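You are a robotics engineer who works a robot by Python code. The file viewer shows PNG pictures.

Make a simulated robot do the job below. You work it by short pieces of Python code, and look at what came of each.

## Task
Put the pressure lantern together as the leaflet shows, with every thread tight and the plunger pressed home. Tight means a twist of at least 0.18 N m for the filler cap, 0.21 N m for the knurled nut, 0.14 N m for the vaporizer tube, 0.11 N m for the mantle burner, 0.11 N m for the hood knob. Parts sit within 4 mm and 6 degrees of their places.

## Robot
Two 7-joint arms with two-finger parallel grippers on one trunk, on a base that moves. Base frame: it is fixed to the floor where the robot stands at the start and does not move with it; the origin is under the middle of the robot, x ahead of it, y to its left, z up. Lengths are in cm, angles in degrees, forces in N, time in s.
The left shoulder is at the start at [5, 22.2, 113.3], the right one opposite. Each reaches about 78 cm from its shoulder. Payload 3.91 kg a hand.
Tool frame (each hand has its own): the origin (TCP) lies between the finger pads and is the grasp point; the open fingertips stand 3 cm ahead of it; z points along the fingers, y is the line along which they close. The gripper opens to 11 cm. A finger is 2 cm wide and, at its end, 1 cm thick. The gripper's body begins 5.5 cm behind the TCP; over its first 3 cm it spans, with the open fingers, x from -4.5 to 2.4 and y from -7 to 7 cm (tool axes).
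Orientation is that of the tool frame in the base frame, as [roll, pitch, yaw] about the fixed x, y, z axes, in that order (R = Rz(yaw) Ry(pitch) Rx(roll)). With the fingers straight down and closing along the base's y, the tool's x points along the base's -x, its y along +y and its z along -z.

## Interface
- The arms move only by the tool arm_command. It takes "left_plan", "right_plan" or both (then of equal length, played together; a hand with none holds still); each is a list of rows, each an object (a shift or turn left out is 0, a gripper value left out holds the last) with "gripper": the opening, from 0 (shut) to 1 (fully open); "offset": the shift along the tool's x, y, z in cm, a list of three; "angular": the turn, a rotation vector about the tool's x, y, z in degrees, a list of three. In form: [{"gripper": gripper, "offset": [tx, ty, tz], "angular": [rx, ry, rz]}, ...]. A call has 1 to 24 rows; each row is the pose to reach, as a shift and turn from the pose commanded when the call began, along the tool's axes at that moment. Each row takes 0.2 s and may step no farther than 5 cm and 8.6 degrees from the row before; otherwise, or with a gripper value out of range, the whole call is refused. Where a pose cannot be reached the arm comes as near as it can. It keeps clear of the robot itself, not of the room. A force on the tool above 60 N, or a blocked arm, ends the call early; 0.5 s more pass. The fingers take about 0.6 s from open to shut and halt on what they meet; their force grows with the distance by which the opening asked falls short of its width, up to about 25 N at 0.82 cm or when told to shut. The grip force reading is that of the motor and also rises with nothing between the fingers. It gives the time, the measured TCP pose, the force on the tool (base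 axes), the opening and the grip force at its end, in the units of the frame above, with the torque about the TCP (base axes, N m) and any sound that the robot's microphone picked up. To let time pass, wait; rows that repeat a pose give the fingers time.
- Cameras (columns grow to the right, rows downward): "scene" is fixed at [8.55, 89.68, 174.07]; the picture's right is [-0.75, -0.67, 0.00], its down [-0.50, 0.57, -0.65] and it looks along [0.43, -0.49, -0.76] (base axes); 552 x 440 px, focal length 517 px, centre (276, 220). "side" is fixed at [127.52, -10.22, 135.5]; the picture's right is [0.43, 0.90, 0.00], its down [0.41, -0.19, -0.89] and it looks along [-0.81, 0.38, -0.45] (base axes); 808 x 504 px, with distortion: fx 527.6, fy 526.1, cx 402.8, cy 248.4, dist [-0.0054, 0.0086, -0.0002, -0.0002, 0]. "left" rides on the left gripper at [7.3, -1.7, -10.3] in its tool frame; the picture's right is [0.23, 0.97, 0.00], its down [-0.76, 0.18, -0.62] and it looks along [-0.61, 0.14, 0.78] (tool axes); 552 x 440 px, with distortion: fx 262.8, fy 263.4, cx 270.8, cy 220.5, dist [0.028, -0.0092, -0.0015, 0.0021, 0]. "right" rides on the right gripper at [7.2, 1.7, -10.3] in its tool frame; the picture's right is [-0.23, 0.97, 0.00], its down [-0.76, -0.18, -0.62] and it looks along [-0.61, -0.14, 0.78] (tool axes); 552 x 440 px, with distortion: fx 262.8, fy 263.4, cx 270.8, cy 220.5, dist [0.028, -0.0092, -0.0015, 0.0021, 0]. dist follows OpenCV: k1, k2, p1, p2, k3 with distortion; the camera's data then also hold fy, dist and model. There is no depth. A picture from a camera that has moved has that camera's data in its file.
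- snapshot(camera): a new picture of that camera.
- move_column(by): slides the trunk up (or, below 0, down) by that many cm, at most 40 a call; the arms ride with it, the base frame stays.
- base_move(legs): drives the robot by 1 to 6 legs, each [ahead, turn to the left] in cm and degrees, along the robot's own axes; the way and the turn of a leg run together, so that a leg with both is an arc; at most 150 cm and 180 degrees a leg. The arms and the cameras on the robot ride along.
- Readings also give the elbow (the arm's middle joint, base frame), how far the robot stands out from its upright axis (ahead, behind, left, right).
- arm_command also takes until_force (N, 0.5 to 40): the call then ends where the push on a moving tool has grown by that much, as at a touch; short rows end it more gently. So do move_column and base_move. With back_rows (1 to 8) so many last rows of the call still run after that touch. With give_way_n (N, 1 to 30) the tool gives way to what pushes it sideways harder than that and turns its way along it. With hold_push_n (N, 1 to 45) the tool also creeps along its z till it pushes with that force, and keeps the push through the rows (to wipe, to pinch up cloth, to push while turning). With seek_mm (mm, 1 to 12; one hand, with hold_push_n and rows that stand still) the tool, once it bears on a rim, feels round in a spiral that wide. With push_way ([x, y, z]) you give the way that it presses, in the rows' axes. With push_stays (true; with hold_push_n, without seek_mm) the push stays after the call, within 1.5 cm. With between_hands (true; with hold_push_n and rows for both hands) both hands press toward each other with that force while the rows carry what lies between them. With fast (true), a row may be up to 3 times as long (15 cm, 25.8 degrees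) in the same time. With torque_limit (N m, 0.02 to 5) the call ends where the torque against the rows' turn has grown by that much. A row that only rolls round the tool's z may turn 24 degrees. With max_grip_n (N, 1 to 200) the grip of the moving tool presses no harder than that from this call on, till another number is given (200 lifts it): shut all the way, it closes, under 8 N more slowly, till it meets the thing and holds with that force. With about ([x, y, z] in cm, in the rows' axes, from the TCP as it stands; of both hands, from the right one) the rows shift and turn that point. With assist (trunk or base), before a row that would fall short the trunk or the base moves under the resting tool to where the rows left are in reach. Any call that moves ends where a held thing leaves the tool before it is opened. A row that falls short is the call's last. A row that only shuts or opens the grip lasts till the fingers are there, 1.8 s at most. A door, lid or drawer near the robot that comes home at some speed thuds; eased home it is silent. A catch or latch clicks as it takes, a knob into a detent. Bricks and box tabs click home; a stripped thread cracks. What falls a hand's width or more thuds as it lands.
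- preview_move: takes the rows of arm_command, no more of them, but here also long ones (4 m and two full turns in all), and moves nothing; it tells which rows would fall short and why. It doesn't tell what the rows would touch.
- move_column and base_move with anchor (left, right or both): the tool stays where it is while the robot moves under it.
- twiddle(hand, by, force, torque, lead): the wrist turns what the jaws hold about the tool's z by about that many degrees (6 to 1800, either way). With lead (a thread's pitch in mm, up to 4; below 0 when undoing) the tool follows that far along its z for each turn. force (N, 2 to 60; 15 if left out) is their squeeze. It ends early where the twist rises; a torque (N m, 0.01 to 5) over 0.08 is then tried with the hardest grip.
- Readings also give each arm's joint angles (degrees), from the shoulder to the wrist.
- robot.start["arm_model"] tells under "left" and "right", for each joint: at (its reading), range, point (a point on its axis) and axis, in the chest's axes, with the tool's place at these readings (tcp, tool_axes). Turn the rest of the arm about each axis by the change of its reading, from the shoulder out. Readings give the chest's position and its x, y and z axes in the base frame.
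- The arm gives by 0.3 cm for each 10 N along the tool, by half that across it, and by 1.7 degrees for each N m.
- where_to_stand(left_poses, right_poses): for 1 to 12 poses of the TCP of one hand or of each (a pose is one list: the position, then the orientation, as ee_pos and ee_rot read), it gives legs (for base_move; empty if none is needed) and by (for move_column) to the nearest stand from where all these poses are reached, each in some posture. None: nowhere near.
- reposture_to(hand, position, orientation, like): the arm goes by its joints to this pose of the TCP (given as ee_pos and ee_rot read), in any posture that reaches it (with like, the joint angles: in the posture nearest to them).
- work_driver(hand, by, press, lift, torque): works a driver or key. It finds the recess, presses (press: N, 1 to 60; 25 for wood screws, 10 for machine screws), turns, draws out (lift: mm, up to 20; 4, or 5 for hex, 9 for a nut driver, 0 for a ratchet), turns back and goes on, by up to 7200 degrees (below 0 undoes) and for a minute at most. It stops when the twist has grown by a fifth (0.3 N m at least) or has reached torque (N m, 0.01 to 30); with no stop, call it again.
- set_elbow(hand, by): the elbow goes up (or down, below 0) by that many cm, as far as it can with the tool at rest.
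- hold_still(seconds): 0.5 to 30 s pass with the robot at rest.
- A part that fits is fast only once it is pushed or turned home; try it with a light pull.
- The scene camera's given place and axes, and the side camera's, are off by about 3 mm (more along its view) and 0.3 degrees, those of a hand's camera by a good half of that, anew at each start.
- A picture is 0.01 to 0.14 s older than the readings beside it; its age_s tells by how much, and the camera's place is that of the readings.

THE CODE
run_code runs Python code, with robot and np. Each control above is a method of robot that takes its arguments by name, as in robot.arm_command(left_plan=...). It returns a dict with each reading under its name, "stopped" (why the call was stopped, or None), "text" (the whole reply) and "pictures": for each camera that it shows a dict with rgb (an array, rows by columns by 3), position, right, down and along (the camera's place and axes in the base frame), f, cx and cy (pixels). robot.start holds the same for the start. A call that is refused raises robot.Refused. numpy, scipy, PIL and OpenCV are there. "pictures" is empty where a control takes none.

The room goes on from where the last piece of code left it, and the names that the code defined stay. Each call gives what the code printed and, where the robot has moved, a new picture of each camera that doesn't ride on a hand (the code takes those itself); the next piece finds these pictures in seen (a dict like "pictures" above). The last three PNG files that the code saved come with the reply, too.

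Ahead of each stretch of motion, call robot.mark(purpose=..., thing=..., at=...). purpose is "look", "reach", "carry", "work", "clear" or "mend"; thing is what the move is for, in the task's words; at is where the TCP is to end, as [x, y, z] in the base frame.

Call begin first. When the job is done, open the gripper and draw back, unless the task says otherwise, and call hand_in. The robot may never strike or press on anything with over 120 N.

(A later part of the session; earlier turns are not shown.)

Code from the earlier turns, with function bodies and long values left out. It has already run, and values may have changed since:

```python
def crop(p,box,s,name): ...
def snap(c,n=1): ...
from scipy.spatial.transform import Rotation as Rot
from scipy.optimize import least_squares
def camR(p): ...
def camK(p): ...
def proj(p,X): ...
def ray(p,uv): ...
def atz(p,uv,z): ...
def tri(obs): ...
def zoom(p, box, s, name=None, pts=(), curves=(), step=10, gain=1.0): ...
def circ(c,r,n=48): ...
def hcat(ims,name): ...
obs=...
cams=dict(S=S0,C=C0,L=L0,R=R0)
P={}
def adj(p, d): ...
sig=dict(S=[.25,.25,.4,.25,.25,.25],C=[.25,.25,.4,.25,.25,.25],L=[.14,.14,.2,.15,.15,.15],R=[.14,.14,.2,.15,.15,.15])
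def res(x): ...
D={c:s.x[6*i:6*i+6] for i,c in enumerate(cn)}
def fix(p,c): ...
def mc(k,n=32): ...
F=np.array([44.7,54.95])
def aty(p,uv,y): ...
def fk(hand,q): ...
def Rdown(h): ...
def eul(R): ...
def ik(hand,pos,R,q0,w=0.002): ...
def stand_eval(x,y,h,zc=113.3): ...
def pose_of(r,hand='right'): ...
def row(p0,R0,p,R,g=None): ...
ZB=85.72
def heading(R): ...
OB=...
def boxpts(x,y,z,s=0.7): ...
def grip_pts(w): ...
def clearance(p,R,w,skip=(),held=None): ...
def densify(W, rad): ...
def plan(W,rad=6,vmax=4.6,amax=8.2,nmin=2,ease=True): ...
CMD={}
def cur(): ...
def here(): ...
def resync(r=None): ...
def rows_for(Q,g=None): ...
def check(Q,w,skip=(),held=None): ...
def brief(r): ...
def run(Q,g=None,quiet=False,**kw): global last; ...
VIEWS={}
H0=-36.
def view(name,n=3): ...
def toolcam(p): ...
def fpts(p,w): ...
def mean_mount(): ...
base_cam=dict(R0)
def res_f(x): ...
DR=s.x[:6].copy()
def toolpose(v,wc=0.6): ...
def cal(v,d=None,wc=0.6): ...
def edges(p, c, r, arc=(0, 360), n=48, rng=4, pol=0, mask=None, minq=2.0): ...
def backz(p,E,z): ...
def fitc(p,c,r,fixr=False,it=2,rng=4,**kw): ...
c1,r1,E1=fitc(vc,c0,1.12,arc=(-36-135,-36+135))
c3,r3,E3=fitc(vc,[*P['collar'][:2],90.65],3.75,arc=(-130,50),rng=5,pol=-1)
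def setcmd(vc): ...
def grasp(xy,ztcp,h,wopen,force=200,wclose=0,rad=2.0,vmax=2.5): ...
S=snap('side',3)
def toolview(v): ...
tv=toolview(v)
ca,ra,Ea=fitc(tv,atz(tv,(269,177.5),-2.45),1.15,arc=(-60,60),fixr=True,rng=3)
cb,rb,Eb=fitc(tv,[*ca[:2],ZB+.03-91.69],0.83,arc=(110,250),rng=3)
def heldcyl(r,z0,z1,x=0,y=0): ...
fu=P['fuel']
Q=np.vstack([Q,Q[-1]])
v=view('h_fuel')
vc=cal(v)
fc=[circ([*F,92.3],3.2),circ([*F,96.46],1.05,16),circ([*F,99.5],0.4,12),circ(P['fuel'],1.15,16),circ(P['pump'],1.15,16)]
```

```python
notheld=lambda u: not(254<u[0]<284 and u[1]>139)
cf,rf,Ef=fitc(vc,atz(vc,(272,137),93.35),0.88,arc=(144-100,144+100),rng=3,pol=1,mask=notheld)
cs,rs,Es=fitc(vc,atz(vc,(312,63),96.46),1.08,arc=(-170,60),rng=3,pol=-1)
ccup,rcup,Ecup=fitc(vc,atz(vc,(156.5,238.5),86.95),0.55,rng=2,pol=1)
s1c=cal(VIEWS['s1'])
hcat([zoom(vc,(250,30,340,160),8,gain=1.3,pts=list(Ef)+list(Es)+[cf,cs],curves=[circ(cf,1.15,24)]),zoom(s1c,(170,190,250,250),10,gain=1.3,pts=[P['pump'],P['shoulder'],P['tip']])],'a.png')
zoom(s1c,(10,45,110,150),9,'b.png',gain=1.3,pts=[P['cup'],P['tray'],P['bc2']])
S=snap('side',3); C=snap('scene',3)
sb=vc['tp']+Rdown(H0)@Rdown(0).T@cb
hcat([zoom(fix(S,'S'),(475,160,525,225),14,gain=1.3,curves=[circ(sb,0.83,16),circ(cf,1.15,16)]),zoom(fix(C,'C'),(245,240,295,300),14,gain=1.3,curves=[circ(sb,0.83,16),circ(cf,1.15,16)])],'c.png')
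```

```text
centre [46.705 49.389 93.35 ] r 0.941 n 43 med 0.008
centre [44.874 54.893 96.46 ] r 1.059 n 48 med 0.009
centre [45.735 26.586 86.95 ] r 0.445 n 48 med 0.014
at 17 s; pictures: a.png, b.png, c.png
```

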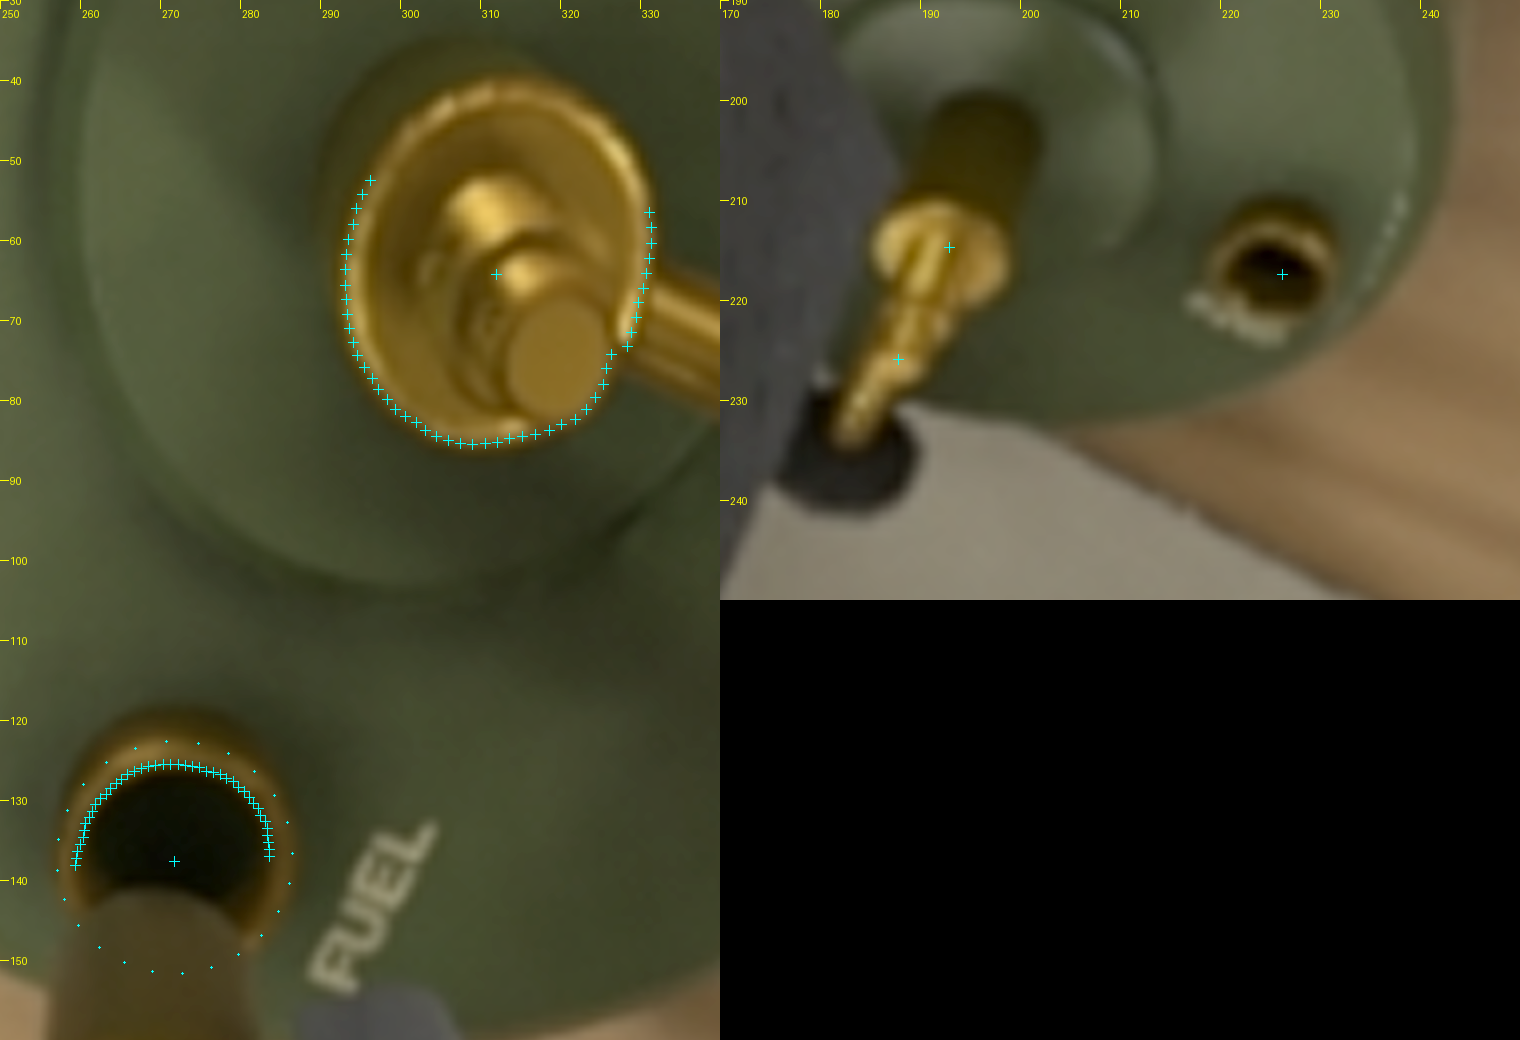

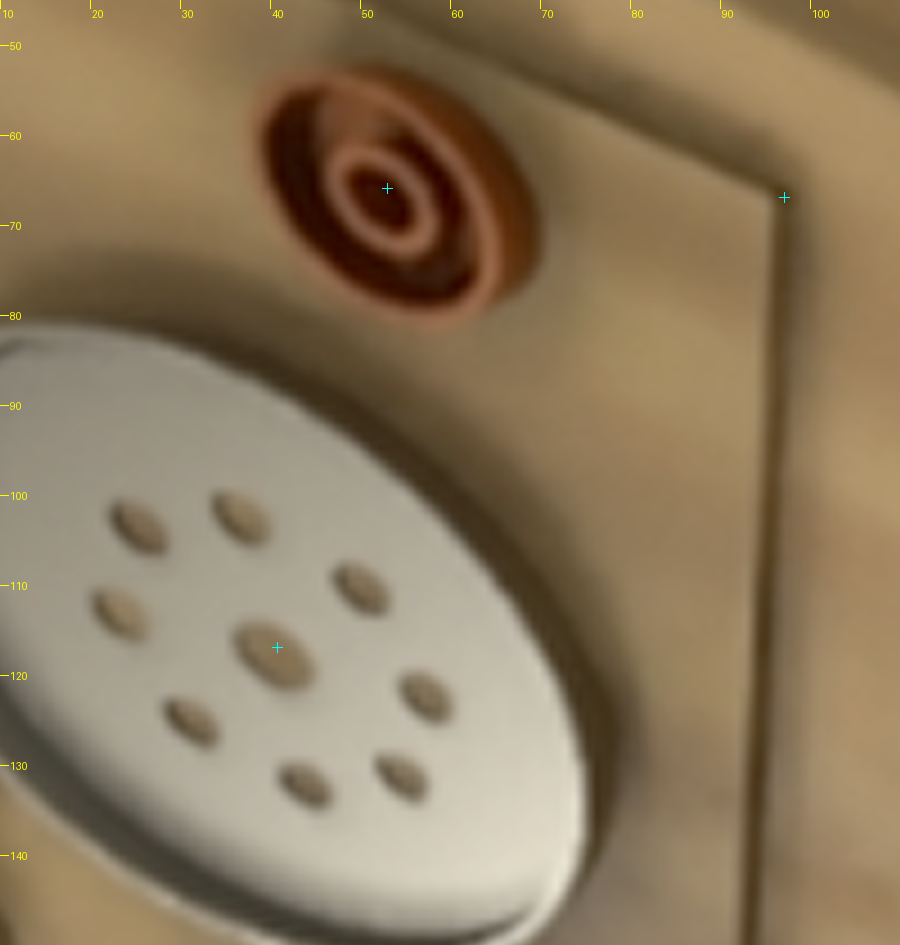

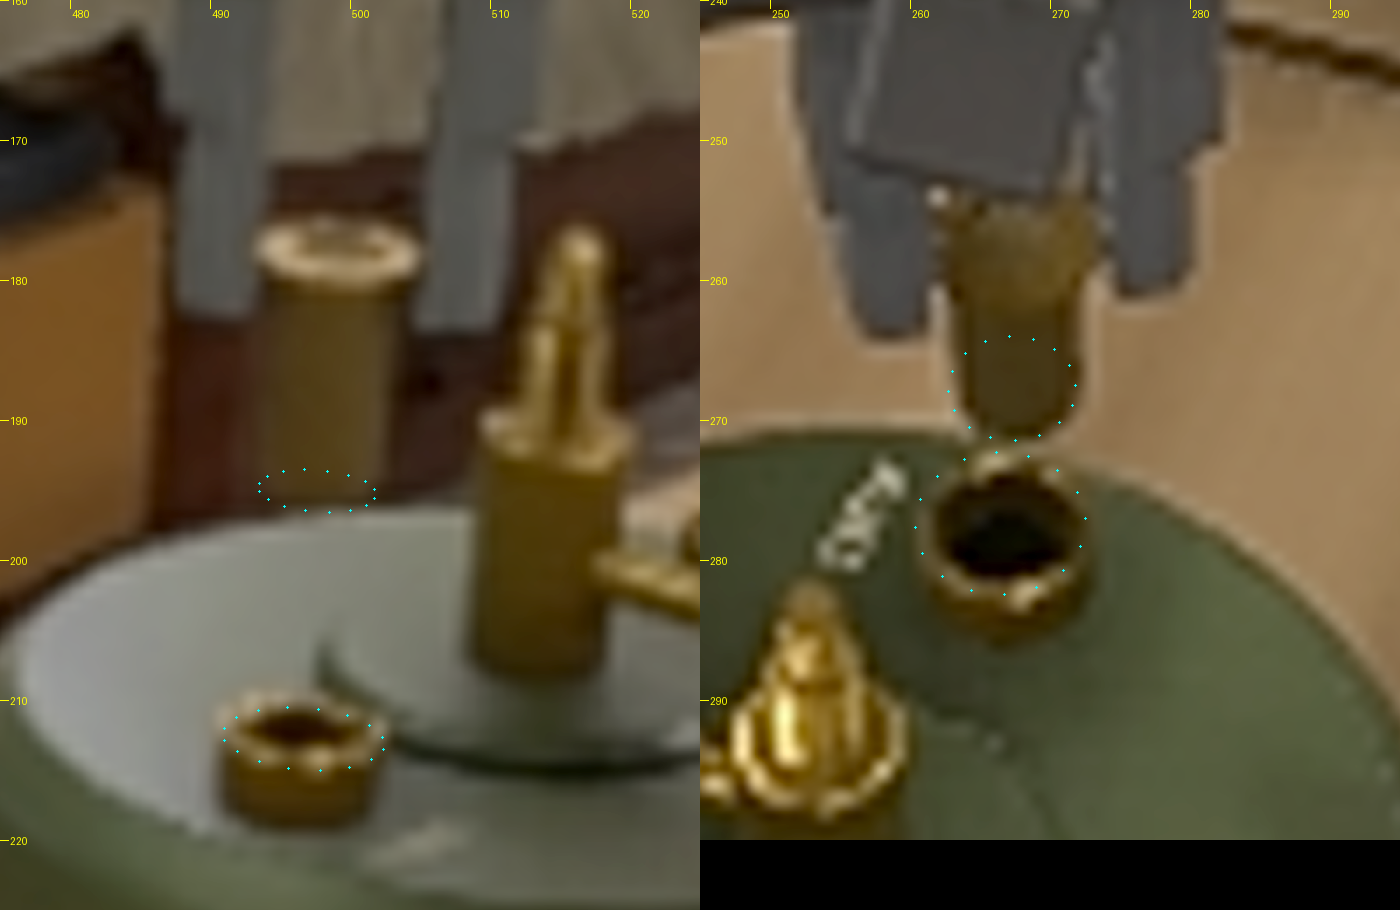

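```python
OBS={k:{({'R':'s0'}.get(c,c)):uv for c,uv in o.items()} for k,o in obs.items()}
def addobs(k,vn,uv): OBS.setdefault(k,{})[vn]=tuple(np.asarray(uv,float))
addobs('fuel','h_fuel',proj(vc,cf)); addobs('shoulder','h_fuel',proj(vc,cs)); addobs('cup','h_fuel',proj(vc,ccup)); addobs('tip','h_fuel',(319.4,75.3))
addobs('pump','s1',(225.2,217.2)); addobs('shoulder','s1',(192,215.5)); addobs('cup','s1',(52.2,67)); addobs('tray','s1',(40.3,117.8))
hs=cal(VIEWS['h_strainer']); addobs('strainer','h_strainer',proj(hs,c1)); addobs('collar','h_strainer',proj(hs,c3))
for k in ('bc1','bc2','globe','valve'): OBS.pop(k,None)
SAME=[('tip','shoulder')]
def bundle(verbose=True):
    global DR,D,VD
    vn=sorted({c for o in OBS.values() for c in o if c not in 'SCL'}); ks=list(OBS); nv=len(vn)
    tp={k:toolpose(VIEWS[k]) for k in vn}
    def mk(x):
        cc={c:adj(cams[c],x[6*i:6*i+6]) for i,c in enumerate('SCL')}
        c=adj(base_cam,x[18:24])
        for i,k in enumerate(vn):
            d=x[26+6*i:32+6*i]; p,R=tp[k]; R=Rot.from_rotvec(np.radians(d[3:])).as_matrix()@R
            q=dict(VIEWS[k]); q['position']=p+d[:3]+R@c['position']; q['right'],q['down'],q['along']=camR(c)@R.T; cc[k]=q
        return cc
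    o0=26+6*nv
    def res(x):
        cc=mk(x); r=[x[6*i:6*i+6]/np.array(sig[c]) for i,c in enumerate('SCL')]+[res_f(x[18:26])]
        r.append((x[26:o0].reshape(-1,6)/np.array([.05,.05,.05,.07,.07,.07])).ravel())
        X=x[o0:].reshape(-1,3)
        for c in cc:
            idx=[j for j,k in enumerate(ks) if c in OBS[k]]
            if idx: r.append(((proj(cc[c],X[idx])-np.array([OBS[ks[j]][c] for j in idx]))/(0.3 if c in 'SC' else 0.4)).ravel())
        for a,b in SAME: r.append((X[ks.index(a),:2]-X[ks.index(b),:2])/0.02)
        return np.concatenate(r)
    x0=np.r_[D['S'],D['C'],D['L'],DR,0.15,0.96,np.zeros(6*nv),np.concatenate([P[k] for k in ks])]
    s=least_squares(res,x0,loss='soft_l1',f_scale=2); sd=np.sqrt(np.diag(np.linalg.inv(s.jac.T@s.jac)))
    for i,c in enumerate('SCL'): D[c]=s.x[6*i:6*i+6]
    DR=s.x[18:24].copy(); VD={k:s.x[26+6*i:32+6*i] for i,k in enumerate(vn)}; cc=mk(s.x)
    print('cost',round(s.cost,1),'n',len(s.fun)-len(s.x),'DR',DR,sd[18:24])
    for j,k in enumerate(ks):
        P[k]=s.x[o0+3*j:o0+3*j+3]
        if verbose is True or (verbose and k in verbose): print(k,P[k],sd[o0+3*j:o0+3*j+3],{c:np.round(proj(cc[c],P[k])-uv,1).tolist() for c,uv in OBS[k].items()})
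    if verbose is True: print(VD)
bundle()
vc=cal(v); cf,rf,Ef=fitc(vc,[*cf[:2],P['fuel'][2]],0.94,arc=(144-100,144+100),rng=2,pol=1,mask=notheld)
tv=toolview(VIEWS['g_strainer']); cb,rb,Eb=fitc(tv,[*cb[:2],-5.94],0.83,arc=(110,250),rng=3)
print('tool',vc['tp'],'strainer bottom',vc['tp']+vc['tR']@Rdown(0).T@cb,'CMD',CMD['p'])
```

```text
cost 18.6 n 71 DR [ 0.149  0.104 -0.199  0.15   0.072 -0.067] [0.026 0.029 0.067 0.094 0.08  0.071]
tip [44.848 54.874 99.557] [0.058 0.048 0.116] {'S': [-0.1, -0.2], 'C': [-0.0, 0.5], 'h_fuel': [0.1, 0.1]}
shoulder [44.852 54.88  96.552] [0.057 0.047 0.116] {'S': [0.1, -0.0], 'C': [-0.1, -0.1], 'h_fuel': [-0.1, 0.0], 's1': [0.1, -0.2]}
fuel [46.66  49.403 93.441] [0.06  0.052 0.112] {'S': [-0.1, 0.2], 'C': [0.1, -0.3], 'L': [0.1, 0.5], 'h_fuel': [-0.1, -0.3]}
pump [42.988 60.401 93.461] [0.072 0.065 0.122] {'S': [-0.0, -0.1], 'C': [-0.0, 0.0], 'L': [-0.3, -0.2], 's1': [0.2, 0.4]}
strainer [62.095 -1.646 89.327] [0.061 0.061 0.103] {'S': [-0.2, 0.0], 'C': [-0.0, -0.1], 's0': [0.0, 0.1], 'L': [0.1, 0.1], 'h_strainer': [0.0, -0.1]}
collar [57.902  5.328 90.704] [0.052 0.05  0.107] {'S': [0.0, -0.1], 's0': [-0.3, 0.3], 'C': [0.1, 0.6], 'h_strainer': [0.0, 0.0]}
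burner [54.902 12.962 93.86 ] [0.071 0.057 0.097] {'S': [0.1, 0.1], 's0': [0.0, -0.0], 'C': [0.2, -0.1]}
nut [54.772 17.592 86.978] [0.07  0.059 0.105] {'S': [0.1, -0.0], 'C': [0.0, -0.0], 's0': [-0.1, -0.0]}
vap [62.22  16.123 96.145] [0.087 0.068 0.099] {'S': [0.0, 0.0], 'C': [0.0, -0.0]}
cup [45.666 26.558 87.027] [0.052 0.051 0.095] {'S': [0.0, 0.1], 'C': [-0.2, -0.1], 's0': [0.1, 0.1], 'L': [-0.0, -0.2], 'h_fuel': [-0.1, 0.1], 's1': [0.0, -0.1]}
tray [55.795 27.959 86.115] [0.069 0.058 0.103] {'S': [0.1, 0.0], 'C': [-0.0, -0.1], 'L': [0.1, -0.2], 's1': [-0.1, -0.1]}
hood [73.765 13.918 89.009] [0.094 0.075 0.111] {'S': [0.1, 0.0], 'C': [0.1, -0.0]}
plunger [66.985 25.257 94.404] [0.089 0.074 0.1  ] {'S': [0.0, 0.0], 'C': [0.1, -0.0]}
cap [76.952 26.908 87.498] [0.096 0.088 0.112] {'S': [-0.1, -0.0], 'C': [-0.2, 0.0]}
knob [86.368  9.289 88.026] [0.104 0.087 0.126] {'S': [-0.0, -0.0], 'C': [-0.1, 0.0]}
{'h_fuel': array([-0.01 , -0.015,  0.003, -0.01 ,  0.018, -0.014]), 'h_strainer': array([ 0.009,  0.025, -0.01 ,  0.005, -0.001, -0.005]), 's0': array([ 0.021, -0.02 ,  0.023, -0.012, -0.035, -0.023]), 's1': array([-0.026,  0.011, -0.002,  0.012,  0.028, -0.003])}
centre [46.69  49.408 93.441] r 0.939 n 43 med 0.009
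centre [-0.048 -0.075 -5.94 ] r 0.838 n 48 med 0.006
tool [ 46.372  49.569 102.95 ] strainer bottom [46.316 49.53  97.01 ] CMD [ 46.494  49.462 103.   ]
at 17 s; pictures: none, as the robot has not moved
```

```python
ZB=85.8
def goto(t,vmax=2.5,settle=1,g=None,first=0.5,**kw):
    s=here(); t=np.array(t,float)
    mid=np.array([t[0],t[1],s[2]+first*(t[2]-s[2]),t[3]])
    Q=plan([s,mid,t],rad=1.0,vmax=vmax,nmin=2)
    Q=np.vstack([Q]+[t]*settle); return run(Q,g=g,**kw)
r=goto([46.79,49.41,99.85,H0],vmax=1.5)
v=view('h_fuel2'); vc=cal(v); sb=vc['tp']+vc['tR']@Rdown(0).T@cb; print(vc['tp'],eul(vc['tR']),'bottom',sb,'CMD',CMD['p'])
zoom(vc,(235,110,305,200),12,'a.png',gain=1.4,curves=[circ(P['fuel'],0.94,24),circ(P['fuel'],1.18,24)])
```

```text
t 17.8 pos [46.73, 49.34, 99.79] rot [-179.9, 0.3, 143.9] F [-0.2, 0.3, 0.4] T [-0.02, -0.01, -0.01] w 2.17 gf 14.6 
   q [80.6, 40.7, -78.7, 96.9, -96.5, 96.1, -27.1] elbow [58.12, 22.94, 116.17] chest [8.96, 16.72, 119.51] stopped None
   > right joints allow a turn about the tool's z of: [200.0, -140.0]
[46.779 49.285 99.733] [179.981   0.269 143.856] bottom [46.72  49.238 93.793] CMD [46.79 49.41 99.85]
at 18 s; pictures: scene, side, a.png
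```

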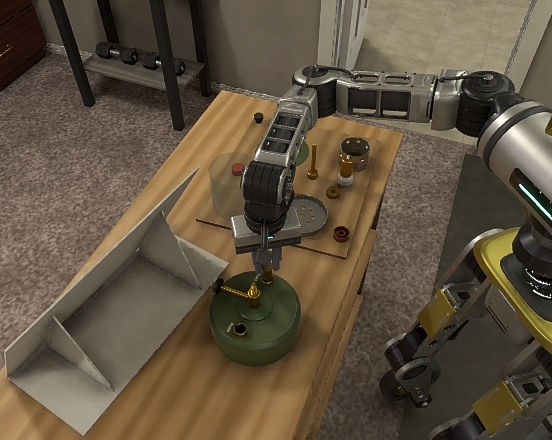

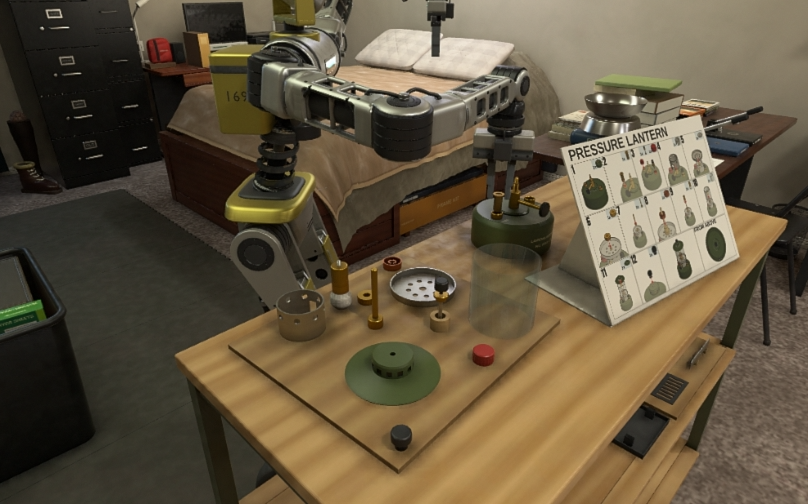

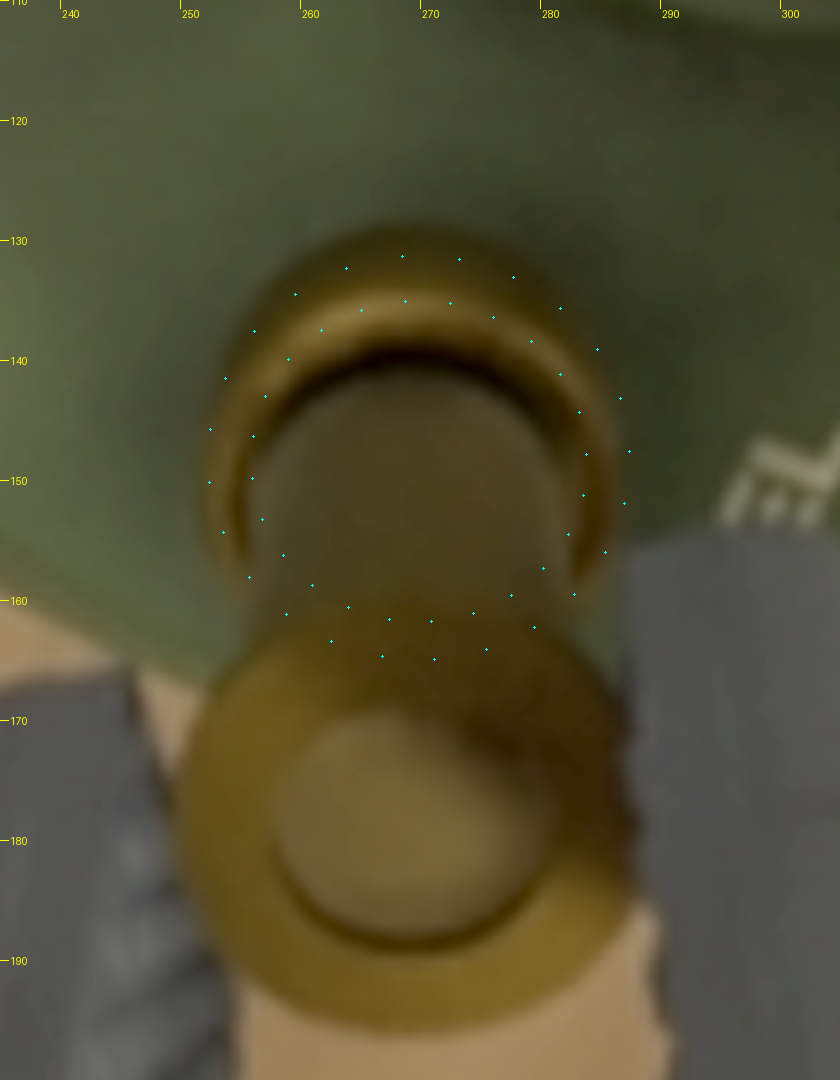

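```python
tv=toolview(v)
mk_=lambda u: u[1]<152
cn_,rn_,En_=fitc(tv,atz(tv,(269,151),-6.36),0.94,fixr=True,arc=(100,260),rng=2,pol=1,mask=mk_)
print('strainer bottom',cb)
zoom(cal(v),(200,0,400,140),7,'a.png',gain=1.3,curves=[circ(P['shoulder'],1.06,24),circ(P['tip'],0.3,12)])
```

```text
centre [-0.037 -0.039 -6.36 ] r 0.940 n 48 med 0.021
strainer bottom [-0.048 -0.075 -5.94 ]
at 18 s; pictures: a.png
```

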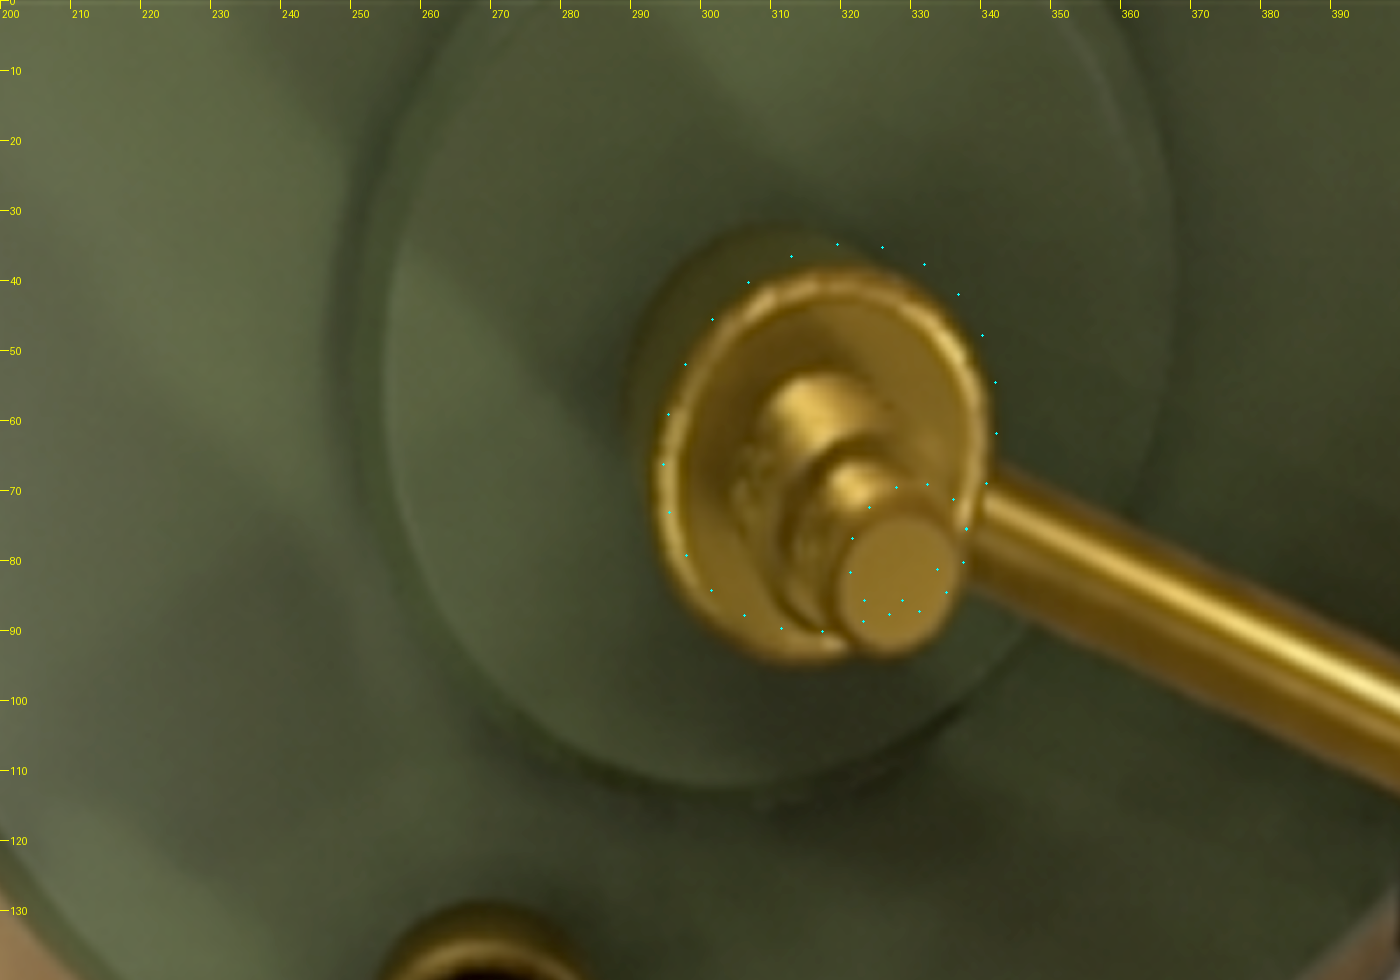

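```python
def down(dz,step=0.6,dxy=(0,0),**kw):
    s=here(); N=max(1,int(np.ceil(abs(dz)/step)))
    Q=np.array([s+[dxy[0]*min(1,(i+1)/1),dxy[1]*min(1,(i+1)/1),-dz*(i+1)/N,0] for i in range(N)])
    return run(Q,**kw)
r=down(3.65,step=0.5,dxy=(0.02,0.02),until_force=3)
v=view('i_fuel'); S=snap('side',3)
hcat([zoom(cal(v),(220,110,340,240),7,gain=1.3),zoom(fix(S,'S'),(475,170,525,230),14,gain=1.3)],'a.png')
```

```text
t 20.1 pos [46.76, 49.27, 96.73] rot [-180.0, 0.2, 143.9] F [-0.1, -0.4, 0.2] T [-0.04, 0.0, -0.01] w 2.17 gf 14.7 
   q [77.5, 40.8, -80.2, 96.5, -99.3, 92.7, -27.5] elbow [57.51, 22.53, 114.7] chest [8.95, 16.71, 119.51] stopped stopped in row 8 (right hand): the force on the tool changed by as much as was asked; the commanded pose now lies on the row's line, as far along as the tool got
   > right joints allow a turn about the tool's z of: [200.0, -140.0]
   > stopped in row 8 (right hand): the force on the tool changed by as much as was asked; the commanded pose now lies on the row's line, as far along as the tool got
at 20 s; pictures: scene, side, a.png
```

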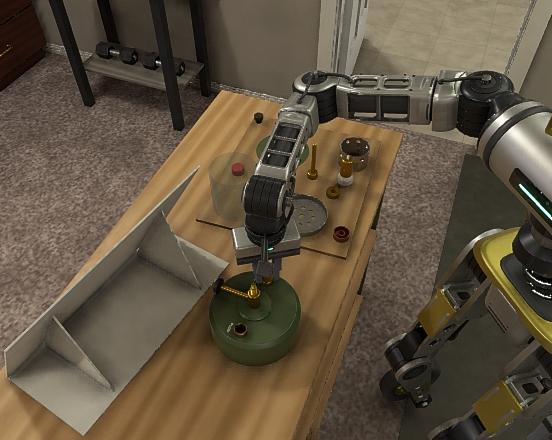

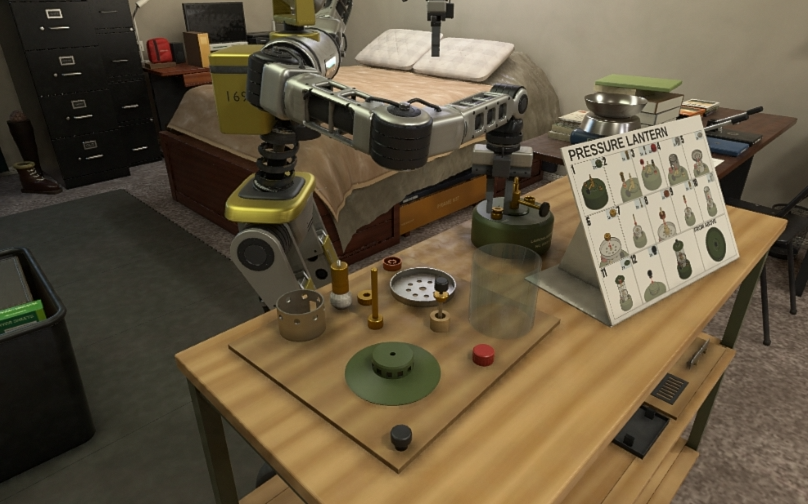

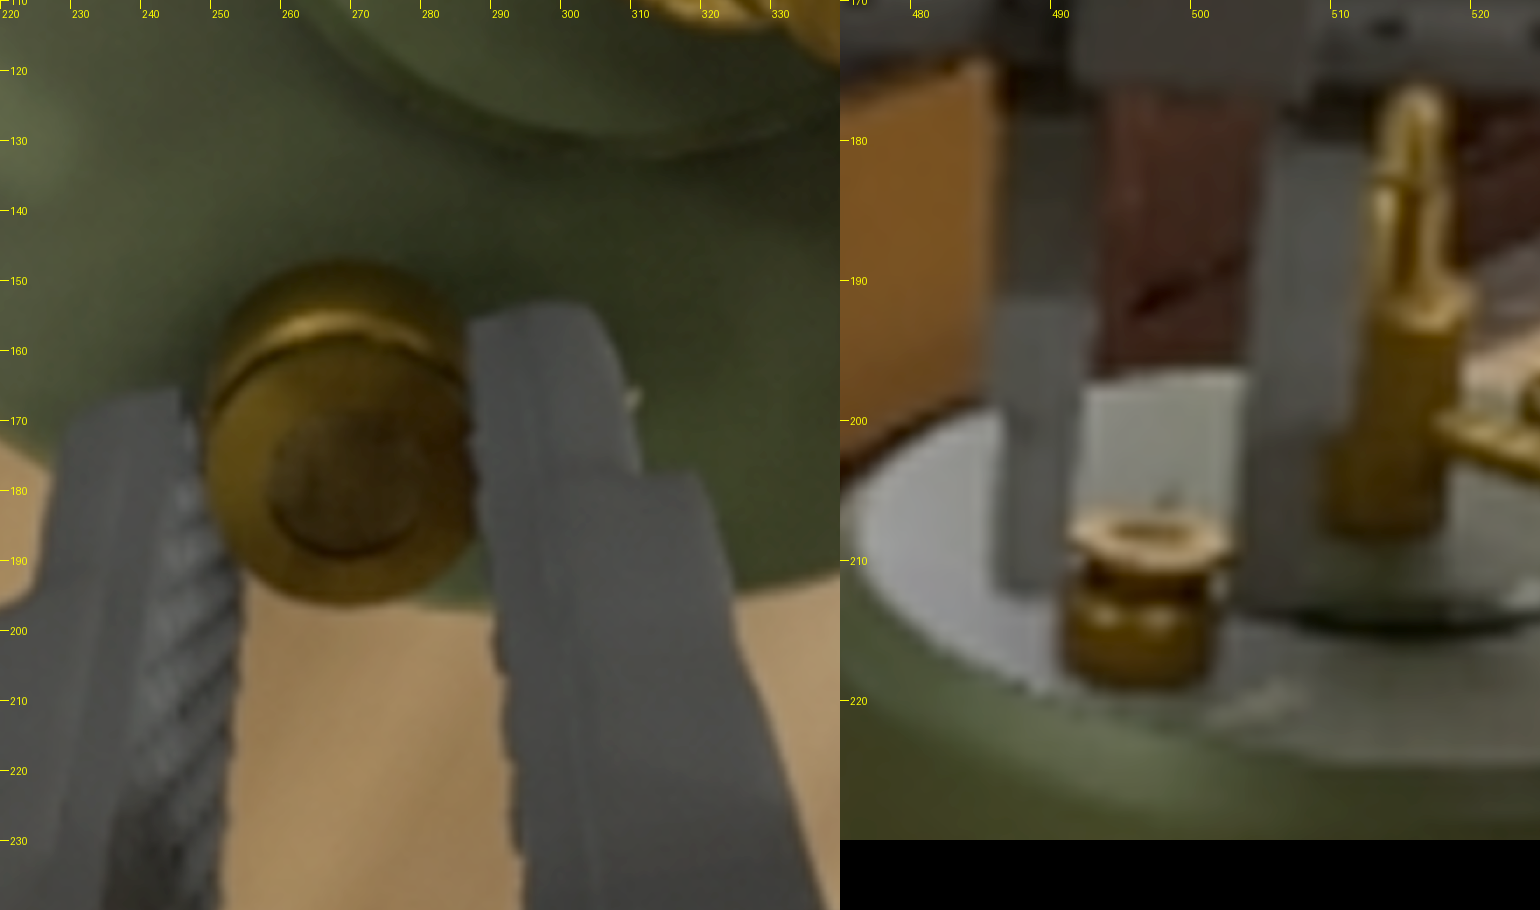

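```python
CMD['p'][:2]=[46.8,49.4]; CMD['R']=Rot.from_matrix([CMD['R'],Rdown(H0)]).mean().as_matrix(); CMD['h']=H0
pl=P['plunger']
Q=plan([here(),[46.8,49.4,105.5,H0],[56,35,105.5,H0],[pl[0],pl[1],105,H0],[pl[0],pl[1],100,H0]],rad=[4,8,3.5]); Q=np.vstack([Q,Q[-1]])
check(Q,4.2,skip=('fuel',))
robot.mark(purpose='clear',thing='fuel strainer',at=[46.8,49.4,103])
r=run([here(),here()],g=4.2,quiet=True)
v=view('r_fuel',1)
robot.mark(purpose='reach',thing='pump plunger',at=[pl[0],pl[1],96.1])
r=run(Q,g=4.2)
v2=view('h_plunger'); vc=cal(v2); print(vc['tp'],eul(vc['tR']))
S=snap('side',3)
hcat([zoom(cal(v),(220,110,340,240),6,gain=1.3),zoom(fix(S,'S'),(475,170,525,230),13,gain=1.3)],'a.png')
zoom(vc,(0,0,552,300),3,'b.png',gain=1.3,step=50,curves=mc('plunger')+mc('globe')+mc('tray')+mc('cap'))
```

```text
rows 12 min clearance (1.8, 'globe') at [ 66.985  25.257 100.    -36.   ] | every row is in reach
t 23.1 pos [66.75, 25.03, 99.87] rot [-180.0, 0.2, 143.9] F [-0.4, -0.1, 0.1] T [0.01, 0.0, -0.01] w 4.19 gf 0.1 
   q [71.9, 91.5, -73.6, 105.4, -90.1, 88.3, -68.2] elbow [57.8, -2.14, 119.63] chest [8.96, 16.72, 119.51] stopped None
   > right joints allow a turn about the tool's z of: [240.0, -100.0]
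[66.789 25.054 99.877] [179.964   0.203 143.94 ]
at 23 s; pictures: scene, side, a.png, b.png
```

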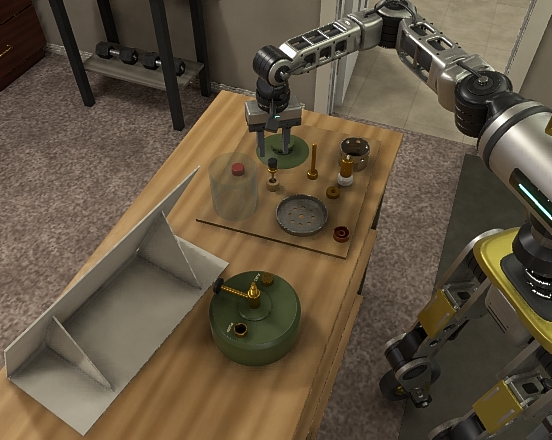

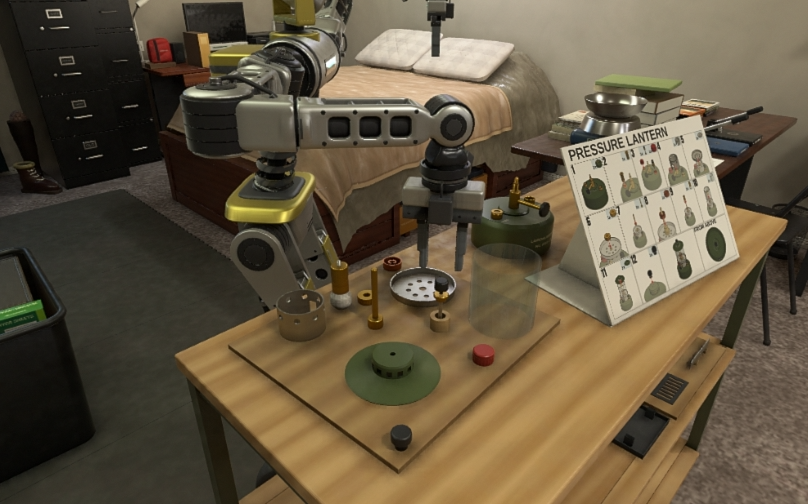

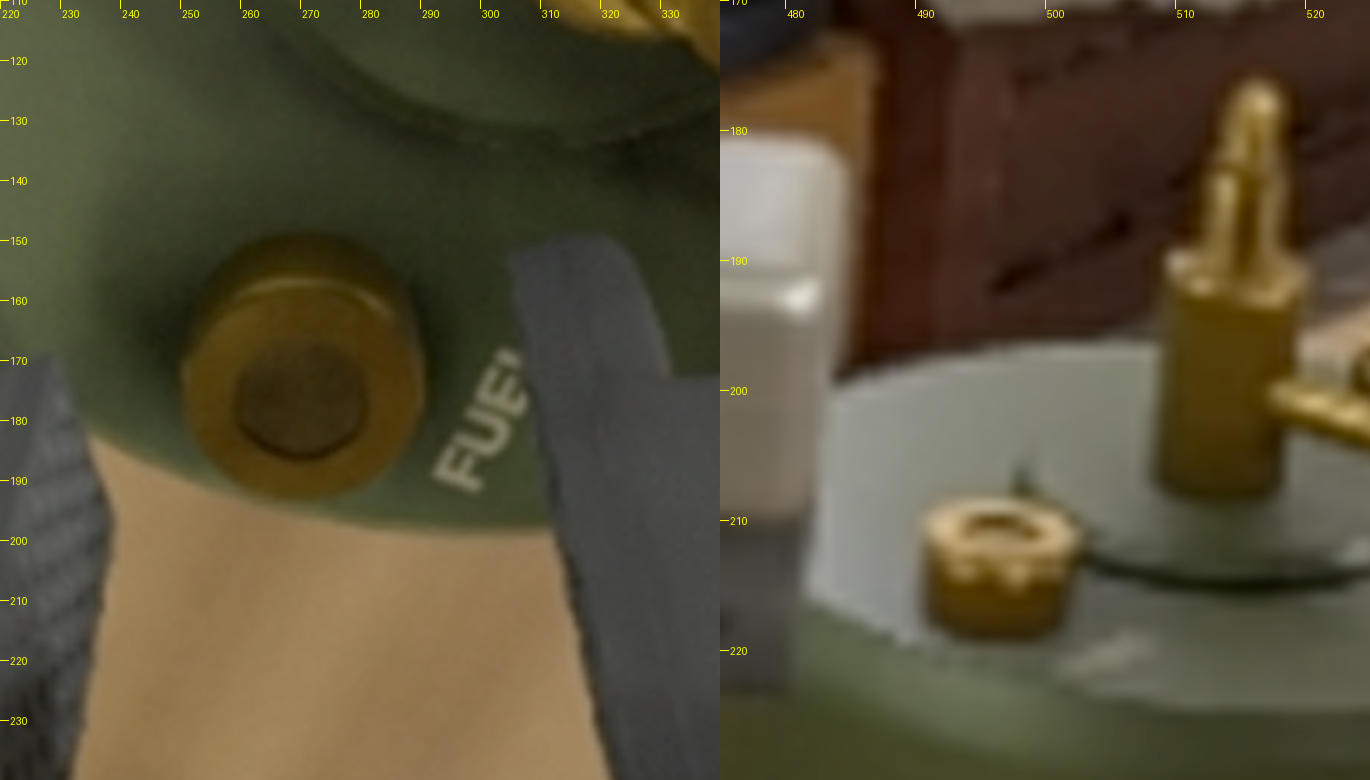

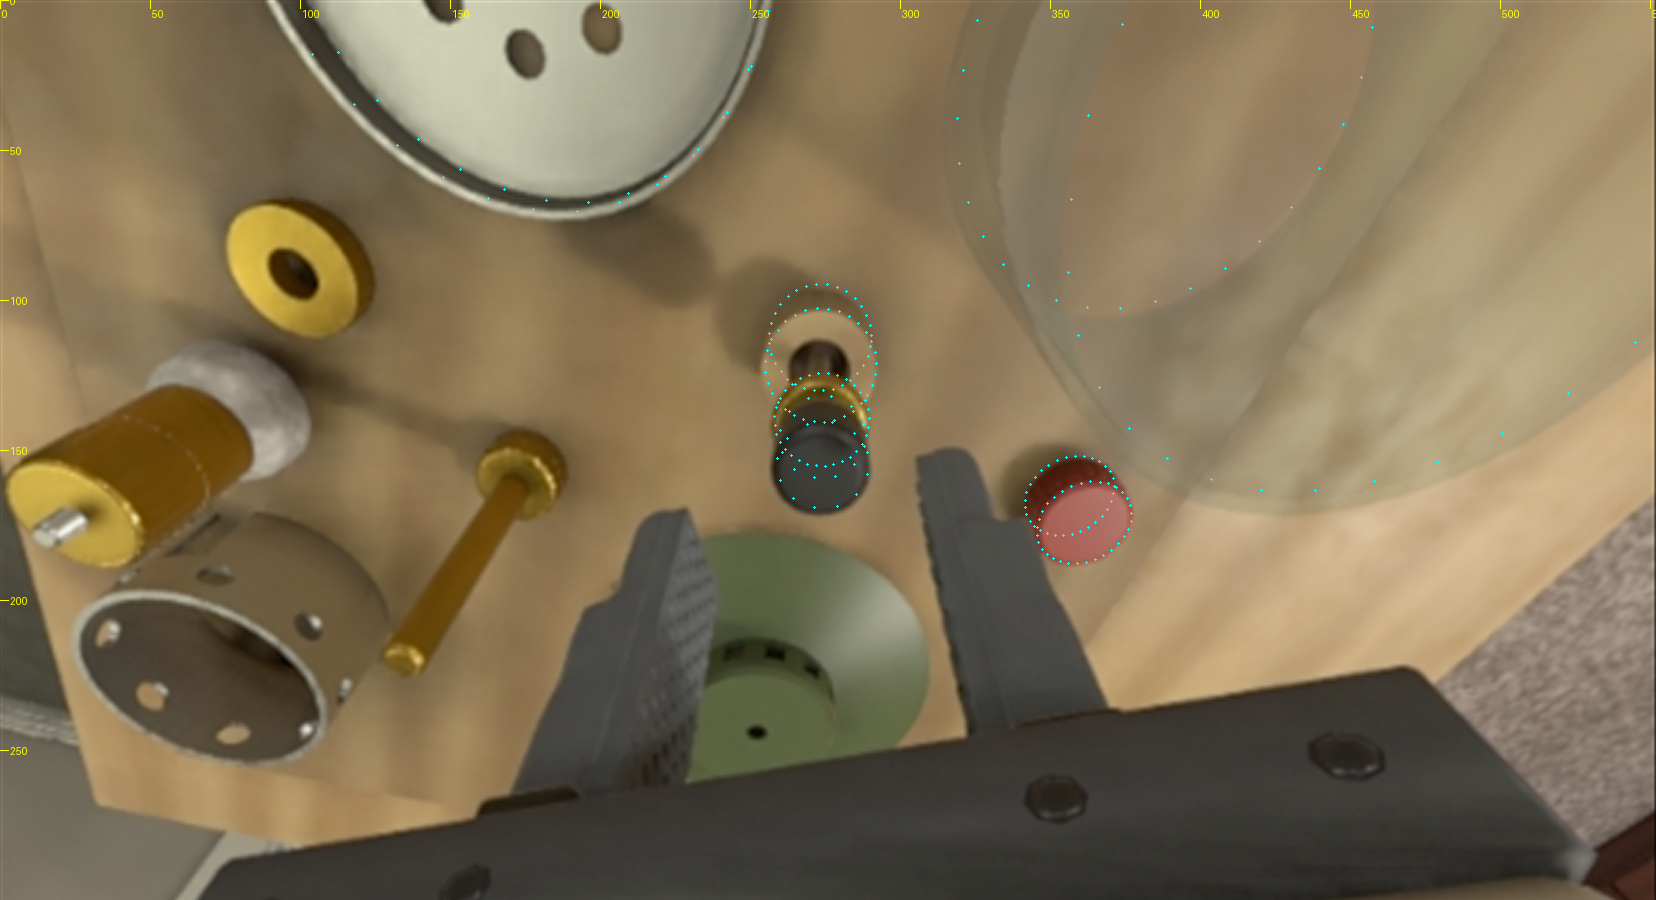

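```python
v=v2; vc=cal(v)
cp,rp,Ep=fitc(vc,P['plunger']-[0,0,.1],1.05,arc=(-36-95,-36+95),rng=3,pol=1)
cnut,_,En=fitc(vc,P['nut'],0.58,rng=3,pol=1)
ccol,rcol,Ec=fitc(vc,P['collar'],3.45,rng=3,pol=1)
chd,_,Eh=fitc(vc,P['hood'],0.35,rng=2.5,pol=1)
ccap,rcap,Ecap=fitc(vc,P['cap'],1.5,arc=(-120,80),rng=3)
cbu,rbu,Ebu=fitc(vc,P['burner'],1.4,arc=(170,330),rng=3)
addobs('plunger','h_plunger',proj(vc,cp+[0,0,.1])); addobs('nut','h_plunger',proj(vc,cnut)); addobs('collar','h_plunger',proj(vc,ccol)); addobs('hood','h_plunger',proj(vc,chd)); addobs('cap','h_plunger',proj(vc,ccap)); addobs('burner','h_plunger',proj(vc,cbu)); addobs('vap','h_plunger',(134.6,219.8))
import inspect
zoom(vc,(0,60,200,270),6,'a.png',gain=1.3,pts=list(En)+list(Ec)+list(Ebu)+[(134.6,219.8)])
zoom(vc,(235,80,395,200),9,'b.png',gain=1.5,pts=list(Ep)+list(Ecap))
bundle()
```

```text
centre [66.993 25.152 94.304] r 1.082 n 48 med 0.007
centre [54.754 17.487 86.978] r 0.634 n 48 med 0.006
centre [57.89   5.014 90.704] r 3.449 n 48 med 0.015
centre [73.766 13.816 89.009] r 0.334 n 48 med 0.008
centre [76.93  26.912 87.498] r 1.517 n 48 med 0.016
centre [54.81  12.747 93.86 ] r 1.315 n 40 med 0.014
cost 21.5 n 85 DR [ 0.151  0.098 -0.195  0.169  0.085 -0.094] [0.024 0.028 0.065 0.091 0.074 0.066]
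tip [44.84  54.856 99.6  ] [0.054 0.047 0.11 ] {'S': [-0.1, -0.1], 'C': [-0.0, 0.5], 'h_fuel': [0.1, 0.1]}
shoulder [44.844 54.861 96.597] [0.054 0.046 0.109] {'S': [0.1, -0.0], 'C': [-0.1, -0.2], 'h_fuel': [-0.2, -0.0], 's1': [0.2, -0.2]}
fuel [46.649 49.39  93.486] [0.057 0.051 0.106] {'S': [-0.1, 0.3], 'C': [0.1, -0.2], 'L': [0.1, 0.5], 'h_fuel': [-0.1, -0.2]}
pump [42.979 60.378 93.505] [0.068 0.063 0.115] {'S': [-0.0, -0.1], 'C': [-0.0, -0.0], 'L': [-0.3, -0.2], 's1': [0.2, 0.4]}
strainer [62.074 -1.641 89.395] [0.053 0.057 0.092] {'S': [-0.1, 0.0], 'C': [-0.0, -0.1], 's0': [0.0, 0.1], 'L': [0.1, 0.1], 'h_strainer': [-0.0, -0.1]}
collar [57.902  5.306 90.809] [0.044 0.046 0.088] {'S': [-0.1, -0.2], 's0': [-0.4, 0.6], 'C': [0.1, 0.4], 'h_strainer': [0.1, 0.0], 'h_plunger': [0.1, -0.3]}
burner [54.864 12.949 93.943] [0.046 0.051 0.081] {'S': [0.0, -0.1], 's0': [0.0, -0.0], 'C': [0.3, -0.2], 'h_plunger': [0.1, -0.1]}
nut [54.777 17.583 87.032] [0.049 0.049 0.092] {'S': [0.1, 0.1], 'C': [-0.0, -0.1], 's0': [-0.1, 0.0], 'h_plunger': [-0.1, 0.0]}
vap [62.199 16.129 96.197] [0.047 0.055 0.082] {'S': [0.1, 0.1], 'C': [0.0, 0.0], 'h_plunger': [-0.1, 0.0]}
cup [45.658 26.549 87.072] [0.049 0.048 0.09 ] {'S': [0.1, 0.2], 'C': [-0.2, -0.0], 's0': [0.2, -0.1], 'L': [-0.0, -0.2], 'h_fuel': [-0.2, 0.2], 's1': [-0.0, -0.1]}
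tray [55.772 27.95  86.171] [0.063 0.055 0.095] {'S': [0.1, 0.0], 'C': [-0.0, -0.1], 'L': [0.1, -0.3], 's1': [-0.1, -0.1]}
hood [73.718 13.918 89.06 ] [0.063 0.059 0.09 ] {'S': [0.1, 0.0], 'C': [0.2, 0.0], 'h_plunger': [0.1, 0.0]}
plunger [66.963 25.229 94.469] [0.053 0.048 0.087] {'S': [-0.1, 0.0], 'C': [0.1, -0.1], 'h_plunger': [0.1, -0.1]}
cap [76.896 26.934 87.533] [0.067 0.057 0.093] {'S': [-0.0, -0.1], 'C': [-0.2, 0.2], 'h_plunger': [-0.1, 0.1]}
knob [86.328  9.289 88.082] [0.09  0.075 0.112] {'S': [-0.0, -0.0], 'C': [-0.1, 0.0]}
{'h_fuel': array([-0.014, -0.032,  0.013, -0.023,  0.019, -0.012]), 'h_plunger': array([-0.002,  0.031, -0.037,  0.029, -0.012, -0.022]), 'h_strainer': array([ 0.01 ,  0.012, -0.008,  0.003, -0.   , -0.007]), 's0': array([ 0.021, -0.016,  0.035, -0.009, -0.045, -0.014]), 's1': array([-0.023,  0.006,  0.006, -0.002,  0.016, -0.003])}
at 23 s; pictures: a.png, b.png
```

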